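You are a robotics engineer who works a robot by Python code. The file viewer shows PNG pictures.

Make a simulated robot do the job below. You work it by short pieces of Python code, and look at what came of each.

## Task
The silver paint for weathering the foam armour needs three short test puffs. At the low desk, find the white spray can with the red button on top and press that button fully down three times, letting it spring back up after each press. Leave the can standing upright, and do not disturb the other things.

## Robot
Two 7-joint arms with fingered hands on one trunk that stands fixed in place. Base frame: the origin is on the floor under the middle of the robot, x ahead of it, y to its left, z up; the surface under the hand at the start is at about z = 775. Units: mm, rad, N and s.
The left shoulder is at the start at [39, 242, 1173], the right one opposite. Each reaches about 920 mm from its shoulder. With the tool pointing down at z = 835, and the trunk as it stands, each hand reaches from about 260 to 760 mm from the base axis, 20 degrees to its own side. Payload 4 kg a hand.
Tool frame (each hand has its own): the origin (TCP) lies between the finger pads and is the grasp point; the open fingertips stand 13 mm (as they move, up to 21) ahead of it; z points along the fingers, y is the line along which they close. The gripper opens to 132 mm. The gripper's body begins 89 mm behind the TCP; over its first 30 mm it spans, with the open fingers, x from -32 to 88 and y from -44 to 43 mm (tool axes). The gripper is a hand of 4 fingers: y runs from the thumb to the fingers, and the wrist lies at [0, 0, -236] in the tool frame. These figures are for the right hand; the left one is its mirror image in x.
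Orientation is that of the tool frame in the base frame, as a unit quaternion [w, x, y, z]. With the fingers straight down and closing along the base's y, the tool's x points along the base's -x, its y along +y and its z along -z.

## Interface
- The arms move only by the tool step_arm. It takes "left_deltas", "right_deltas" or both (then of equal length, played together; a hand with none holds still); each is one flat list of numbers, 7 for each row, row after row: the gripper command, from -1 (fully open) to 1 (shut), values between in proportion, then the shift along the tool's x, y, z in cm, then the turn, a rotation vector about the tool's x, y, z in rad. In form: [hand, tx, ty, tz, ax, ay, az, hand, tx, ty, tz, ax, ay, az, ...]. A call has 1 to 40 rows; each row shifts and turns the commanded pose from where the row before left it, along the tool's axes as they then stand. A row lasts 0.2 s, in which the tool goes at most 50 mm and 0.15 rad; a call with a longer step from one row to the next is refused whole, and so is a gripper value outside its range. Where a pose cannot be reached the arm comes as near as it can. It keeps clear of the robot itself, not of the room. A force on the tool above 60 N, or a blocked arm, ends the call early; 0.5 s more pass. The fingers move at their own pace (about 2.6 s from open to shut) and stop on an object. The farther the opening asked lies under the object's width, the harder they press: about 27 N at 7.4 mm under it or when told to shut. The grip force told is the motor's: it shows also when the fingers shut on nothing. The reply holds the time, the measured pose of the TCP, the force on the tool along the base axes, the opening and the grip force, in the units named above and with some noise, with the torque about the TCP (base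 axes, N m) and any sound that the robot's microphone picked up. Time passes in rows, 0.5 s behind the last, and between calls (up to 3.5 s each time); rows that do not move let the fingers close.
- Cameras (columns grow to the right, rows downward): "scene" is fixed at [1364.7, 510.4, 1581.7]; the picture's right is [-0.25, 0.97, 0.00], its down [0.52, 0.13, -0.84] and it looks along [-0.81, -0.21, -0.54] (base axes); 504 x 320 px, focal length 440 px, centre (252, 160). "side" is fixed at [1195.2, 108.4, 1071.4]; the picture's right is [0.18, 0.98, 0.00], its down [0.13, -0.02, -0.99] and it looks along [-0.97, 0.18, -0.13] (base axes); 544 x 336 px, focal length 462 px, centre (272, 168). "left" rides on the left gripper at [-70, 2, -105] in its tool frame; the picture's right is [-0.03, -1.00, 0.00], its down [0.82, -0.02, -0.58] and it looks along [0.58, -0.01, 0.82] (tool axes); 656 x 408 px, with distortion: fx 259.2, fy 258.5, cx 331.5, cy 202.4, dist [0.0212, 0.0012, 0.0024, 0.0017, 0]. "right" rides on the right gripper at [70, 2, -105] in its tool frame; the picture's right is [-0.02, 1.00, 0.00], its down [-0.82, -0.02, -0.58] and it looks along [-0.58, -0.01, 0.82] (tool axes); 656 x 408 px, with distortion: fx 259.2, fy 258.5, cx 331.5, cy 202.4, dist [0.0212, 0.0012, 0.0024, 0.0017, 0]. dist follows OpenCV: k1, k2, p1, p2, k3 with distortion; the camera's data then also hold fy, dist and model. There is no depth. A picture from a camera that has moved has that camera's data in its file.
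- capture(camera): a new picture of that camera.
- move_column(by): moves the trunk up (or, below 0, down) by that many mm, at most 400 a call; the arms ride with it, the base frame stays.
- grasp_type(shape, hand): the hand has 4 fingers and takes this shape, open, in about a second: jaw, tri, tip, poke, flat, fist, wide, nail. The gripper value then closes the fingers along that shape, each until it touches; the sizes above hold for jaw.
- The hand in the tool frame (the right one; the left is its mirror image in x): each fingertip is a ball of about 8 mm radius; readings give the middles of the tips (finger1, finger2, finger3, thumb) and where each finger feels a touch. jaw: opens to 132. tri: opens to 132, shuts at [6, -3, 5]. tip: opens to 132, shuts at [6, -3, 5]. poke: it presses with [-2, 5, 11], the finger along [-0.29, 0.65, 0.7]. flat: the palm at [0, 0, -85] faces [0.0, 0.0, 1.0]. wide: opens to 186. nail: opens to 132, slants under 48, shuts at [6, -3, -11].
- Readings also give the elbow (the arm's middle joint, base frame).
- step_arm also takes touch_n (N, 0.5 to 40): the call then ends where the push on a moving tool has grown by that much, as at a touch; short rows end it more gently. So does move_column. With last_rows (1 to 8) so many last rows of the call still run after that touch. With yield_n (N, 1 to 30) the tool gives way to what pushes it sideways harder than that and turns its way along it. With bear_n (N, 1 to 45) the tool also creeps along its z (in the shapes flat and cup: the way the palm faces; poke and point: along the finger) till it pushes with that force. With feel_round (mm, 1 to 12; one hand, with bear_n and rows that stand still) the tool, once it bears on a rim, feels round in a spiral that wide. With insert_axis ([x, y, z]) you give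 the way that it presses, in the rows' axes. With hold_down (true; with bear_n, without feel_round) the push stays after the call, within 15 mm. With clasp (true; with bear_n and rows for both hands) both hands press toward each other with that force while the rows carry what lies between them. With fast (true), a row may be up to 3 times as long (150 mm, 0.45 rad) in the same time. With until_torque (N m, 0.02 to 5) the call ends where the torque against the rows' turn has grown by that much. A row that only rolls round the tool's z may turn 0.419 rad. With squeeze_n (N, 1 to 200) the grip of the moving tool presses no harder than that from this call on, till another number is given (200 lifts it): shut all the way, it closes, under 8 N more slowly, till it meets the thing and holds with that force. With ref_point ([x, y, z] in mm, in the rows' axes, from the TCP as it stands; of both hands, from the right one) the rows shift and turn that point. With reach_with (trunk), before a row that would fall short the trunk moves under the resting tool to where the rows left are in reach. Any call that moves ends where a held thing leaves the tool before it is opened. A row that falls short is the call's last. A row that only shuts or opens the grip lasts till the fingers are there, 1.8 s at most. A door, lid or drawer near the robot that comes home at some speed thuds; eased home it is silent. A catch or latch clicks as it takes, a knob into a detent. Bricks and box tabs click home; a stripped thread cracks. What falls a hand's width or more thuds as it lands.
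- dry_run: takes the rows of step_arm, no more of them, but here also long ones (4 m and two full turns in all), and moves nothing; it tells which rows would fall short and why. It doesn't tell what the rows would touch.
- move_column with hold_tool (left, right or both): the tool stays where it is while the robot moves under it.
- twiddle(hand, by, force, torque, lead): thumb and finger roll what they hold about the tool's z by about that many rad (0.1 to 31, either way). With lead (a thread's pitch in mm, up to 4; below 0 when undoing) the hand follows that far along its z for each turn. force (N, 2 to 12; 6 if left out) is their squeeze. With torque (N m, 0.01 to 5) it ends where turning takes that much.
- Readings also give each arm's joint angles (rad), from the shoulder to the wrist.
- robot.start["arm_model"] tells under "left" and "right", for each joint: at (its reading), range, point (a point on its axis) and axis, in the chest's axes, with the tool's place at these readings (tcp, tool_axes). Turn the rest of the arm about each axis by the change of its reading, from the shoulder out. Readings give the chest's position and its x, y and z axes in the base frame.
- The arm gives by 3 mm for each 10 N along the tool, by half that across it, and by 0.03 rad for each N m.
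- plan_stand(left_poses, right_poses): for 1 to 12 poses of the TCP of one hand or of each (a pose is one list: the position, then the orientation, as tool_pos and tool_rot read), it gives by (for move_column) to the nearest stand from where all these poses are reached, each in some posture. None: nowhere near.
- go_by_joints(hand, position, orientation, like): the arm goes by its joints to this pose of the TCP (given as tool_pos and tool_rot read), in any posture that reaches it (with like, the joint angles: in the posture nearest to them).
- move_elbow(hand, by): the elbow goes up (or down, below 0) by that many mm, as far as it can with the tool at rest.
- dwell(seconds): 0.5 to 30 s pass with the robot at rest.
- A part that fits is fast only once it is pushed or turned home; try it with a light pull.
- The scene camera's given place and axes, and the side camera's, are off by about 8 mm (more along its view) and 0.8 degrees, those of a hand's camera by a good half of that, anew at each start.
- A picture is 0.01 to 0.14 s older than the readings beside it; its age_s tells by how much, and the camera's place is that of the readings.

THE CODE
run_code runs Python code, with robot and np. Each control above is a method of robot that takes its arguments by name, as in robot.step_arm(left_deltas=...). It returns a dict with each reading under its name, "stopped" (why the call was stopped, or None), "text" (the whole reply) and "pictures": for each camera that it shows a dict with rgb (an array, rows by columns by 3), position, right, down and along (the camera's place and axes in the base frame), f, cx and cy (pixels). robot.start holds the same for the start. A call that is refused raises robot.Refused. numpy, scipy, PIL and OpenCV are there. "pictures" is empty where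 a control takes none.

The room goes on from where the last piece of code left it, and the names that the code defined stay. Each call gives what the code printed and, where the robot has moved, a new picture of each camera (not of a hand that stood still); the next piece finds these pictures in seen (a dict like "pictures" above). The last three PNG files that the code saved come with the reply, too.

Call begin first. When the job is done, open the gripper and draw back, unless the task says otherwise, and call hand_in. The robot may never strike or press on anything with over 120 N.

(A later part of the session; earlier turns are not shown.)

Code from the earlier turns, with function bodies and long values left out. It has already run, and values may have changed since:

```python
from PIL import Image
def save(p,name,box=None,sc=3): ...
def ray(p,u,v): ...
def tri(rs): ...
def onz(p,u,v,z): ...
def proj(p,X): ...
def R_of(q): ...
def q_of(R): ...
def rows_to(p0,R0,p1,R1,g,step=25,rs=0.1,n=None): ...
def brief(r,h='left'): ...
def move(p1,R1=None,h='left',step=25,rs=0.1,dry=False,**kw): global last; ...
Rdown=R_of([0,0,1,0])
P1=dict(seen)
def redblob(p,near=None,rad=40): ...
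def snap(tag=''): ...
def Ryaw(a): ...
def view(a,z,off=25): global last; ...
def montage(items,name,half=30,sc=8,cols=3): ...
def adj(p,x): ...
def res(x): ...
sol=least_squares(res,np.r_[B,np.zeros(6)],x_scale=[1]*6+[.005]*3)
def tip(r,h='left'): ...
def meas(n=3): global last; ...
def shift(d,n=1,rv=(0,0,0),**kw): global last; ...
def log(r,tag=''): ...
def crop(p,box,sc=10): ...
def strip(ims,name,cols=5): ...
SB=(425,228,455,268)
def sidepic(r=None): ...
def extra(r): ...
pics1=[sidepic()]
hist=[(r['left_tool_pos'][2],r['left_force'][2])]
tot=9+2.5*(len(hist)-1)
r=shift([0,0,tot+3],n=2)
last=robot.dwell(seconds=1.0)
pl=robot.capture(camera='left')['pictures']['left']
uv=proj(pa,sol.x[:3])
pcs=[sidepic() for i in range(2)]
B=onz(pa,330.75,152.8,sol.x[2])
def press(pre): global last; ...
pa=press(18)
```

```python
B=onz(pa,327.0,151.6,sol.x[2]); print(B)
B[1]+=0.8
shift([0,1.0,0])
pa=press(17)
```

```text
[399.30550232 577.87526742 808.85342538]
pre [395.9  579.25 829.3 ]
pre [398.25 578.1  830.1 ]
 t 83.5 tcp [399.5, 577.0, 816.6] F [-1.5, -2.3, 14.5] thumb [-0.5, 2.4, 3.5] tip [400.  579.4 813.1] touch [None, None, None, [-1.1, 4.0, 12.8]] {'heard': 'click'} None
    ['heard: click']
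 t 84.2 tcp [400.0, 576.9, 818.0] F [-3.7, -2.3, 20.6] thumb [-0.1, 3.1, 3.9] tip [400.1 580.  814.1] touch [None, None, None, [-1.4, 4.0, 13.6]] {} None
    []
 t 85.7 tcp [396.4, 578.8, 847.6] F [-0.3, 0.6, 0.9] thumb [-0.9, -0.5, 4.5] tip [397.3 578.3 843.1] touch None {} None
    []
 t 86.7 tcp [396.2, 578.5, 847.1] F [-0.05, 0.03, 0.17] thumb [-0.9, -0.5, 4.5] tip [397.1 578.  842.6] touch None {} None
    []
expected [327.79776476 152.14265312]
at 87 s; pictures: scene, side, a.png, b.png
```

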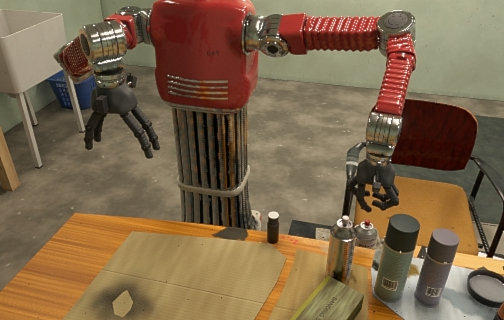

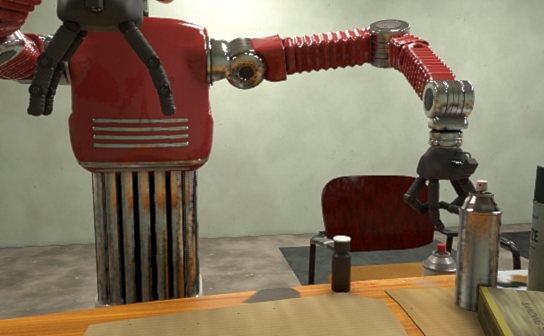

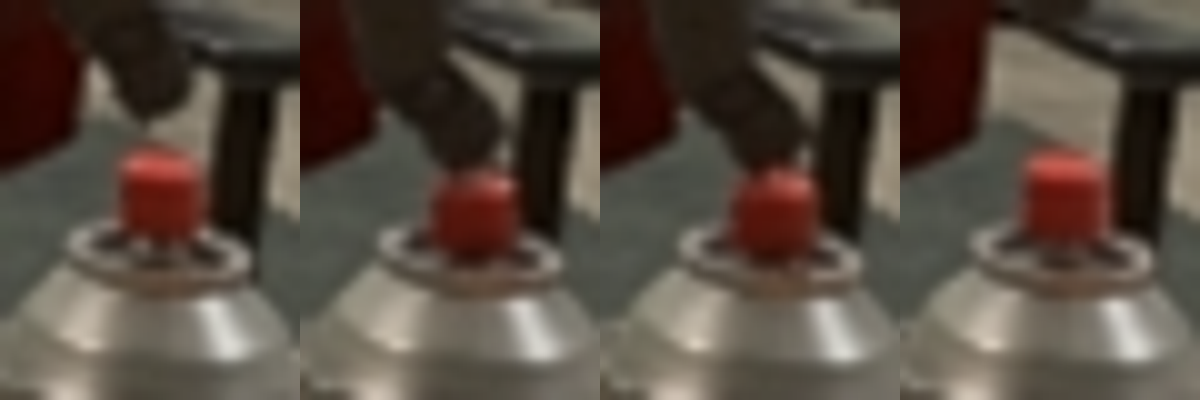

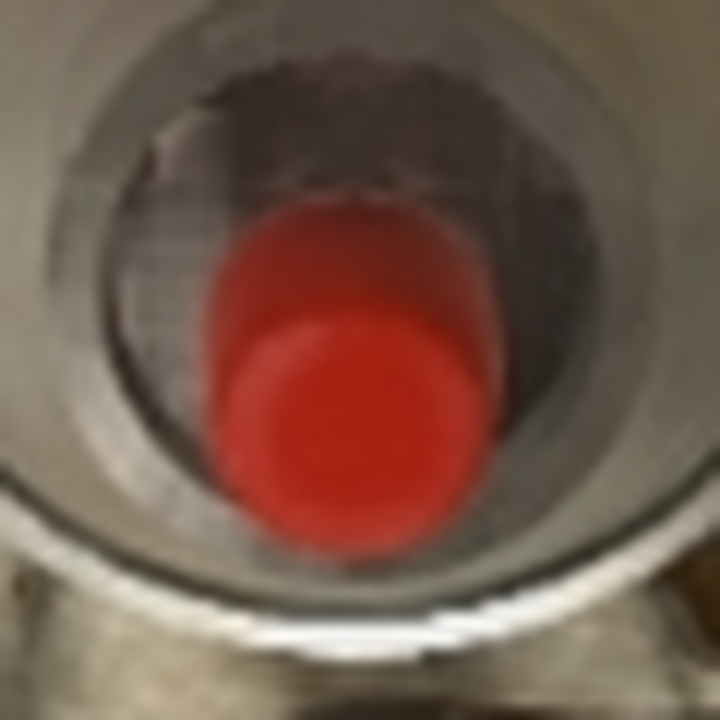

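```python
move([397,579,960],Rdown,step=20); move([440,584,1060],Rdown,step=20)
last=robot.grasp_type(shape='jaw',hand='left')
last=robot.step_arm(left_deltas=[-1,0,0,0,0,0,0]*3); brief(last); print(last['left_gripper_width'],last['left_shape'],extra(last))
pl=robot.capture(camera='left')['pictures']['left']
strip([crop(P1['left'],(0,0,440,190),3),crop(pl,(0,0,440,190),3)],'a.png',cols=1)
```

```text
t 88.3 stopped None pos [400.0, 577.8, 958.5] rot [-0.002, 0.0, 1.0, -0.001] F [0.6, -0.7, 0.1] T [-0.04, 0.01, -0.02] elbow [75.3, 588.9, 1250.9]
t 90.0 stopped None pos [439.2, 582.5, 1062.9] rot [0.002, 0.001, 1.0, -0.001] F [0.5, -0.6, 0.3] T [0.01, 0.0, 0.0] elbow [111.4, 563.7, 1312.6]
t 91.6 stopped None pos [439.1, 582.8, 1063.1] rot [0.003, 0.001, 1.0, -0.001] F [0.1, 0.7, -0.8] T [0.02, -0.02, 0.01] elbow [111.4, 563.7, 1312.6]
131.7 jaw []
at 92 s; pictures: scene, left, side, a.png
```

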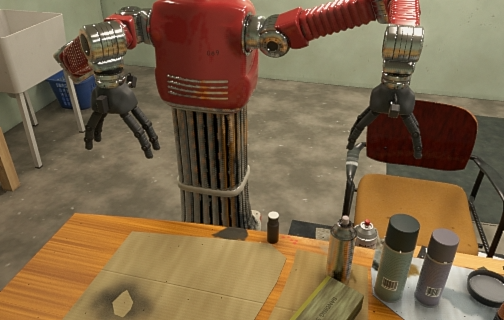

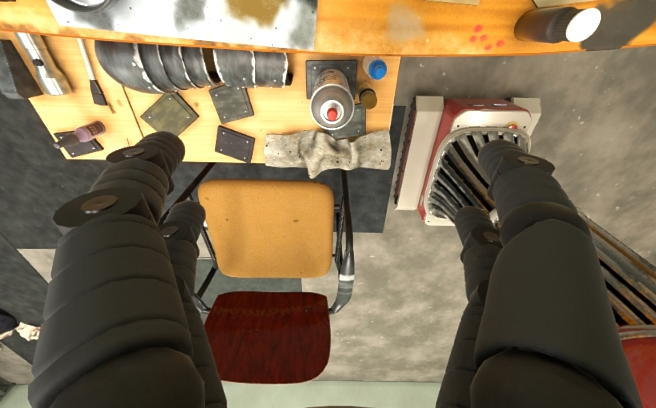

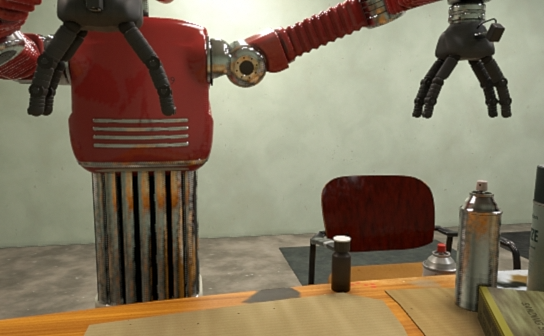

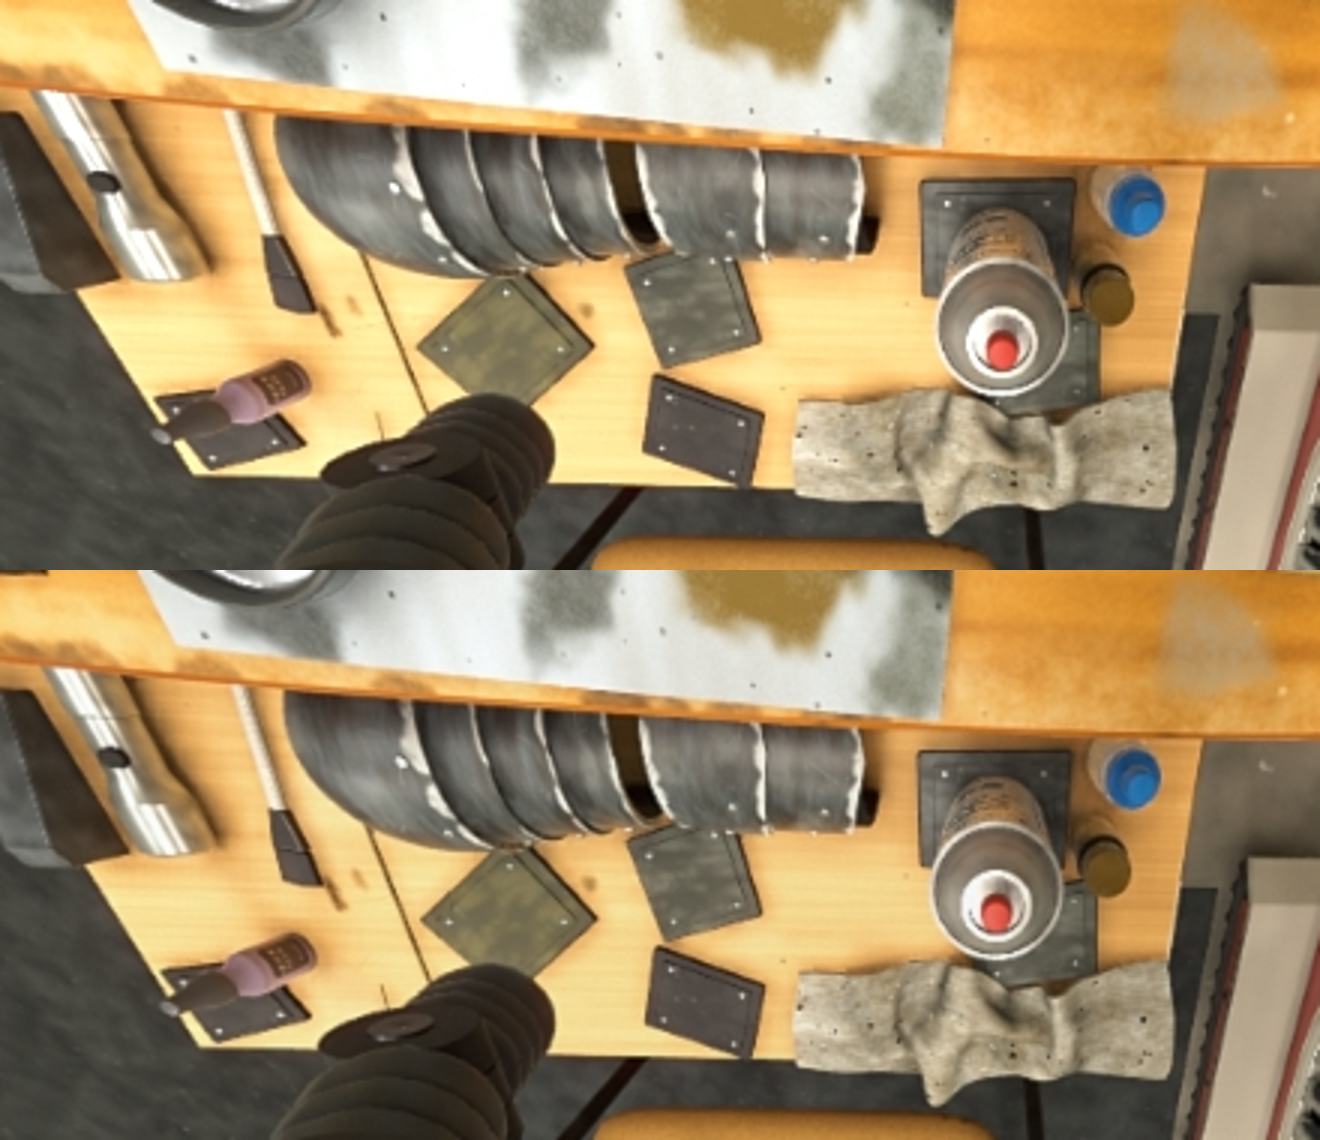

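Request:
hand_in()

```text
Handed in.
```

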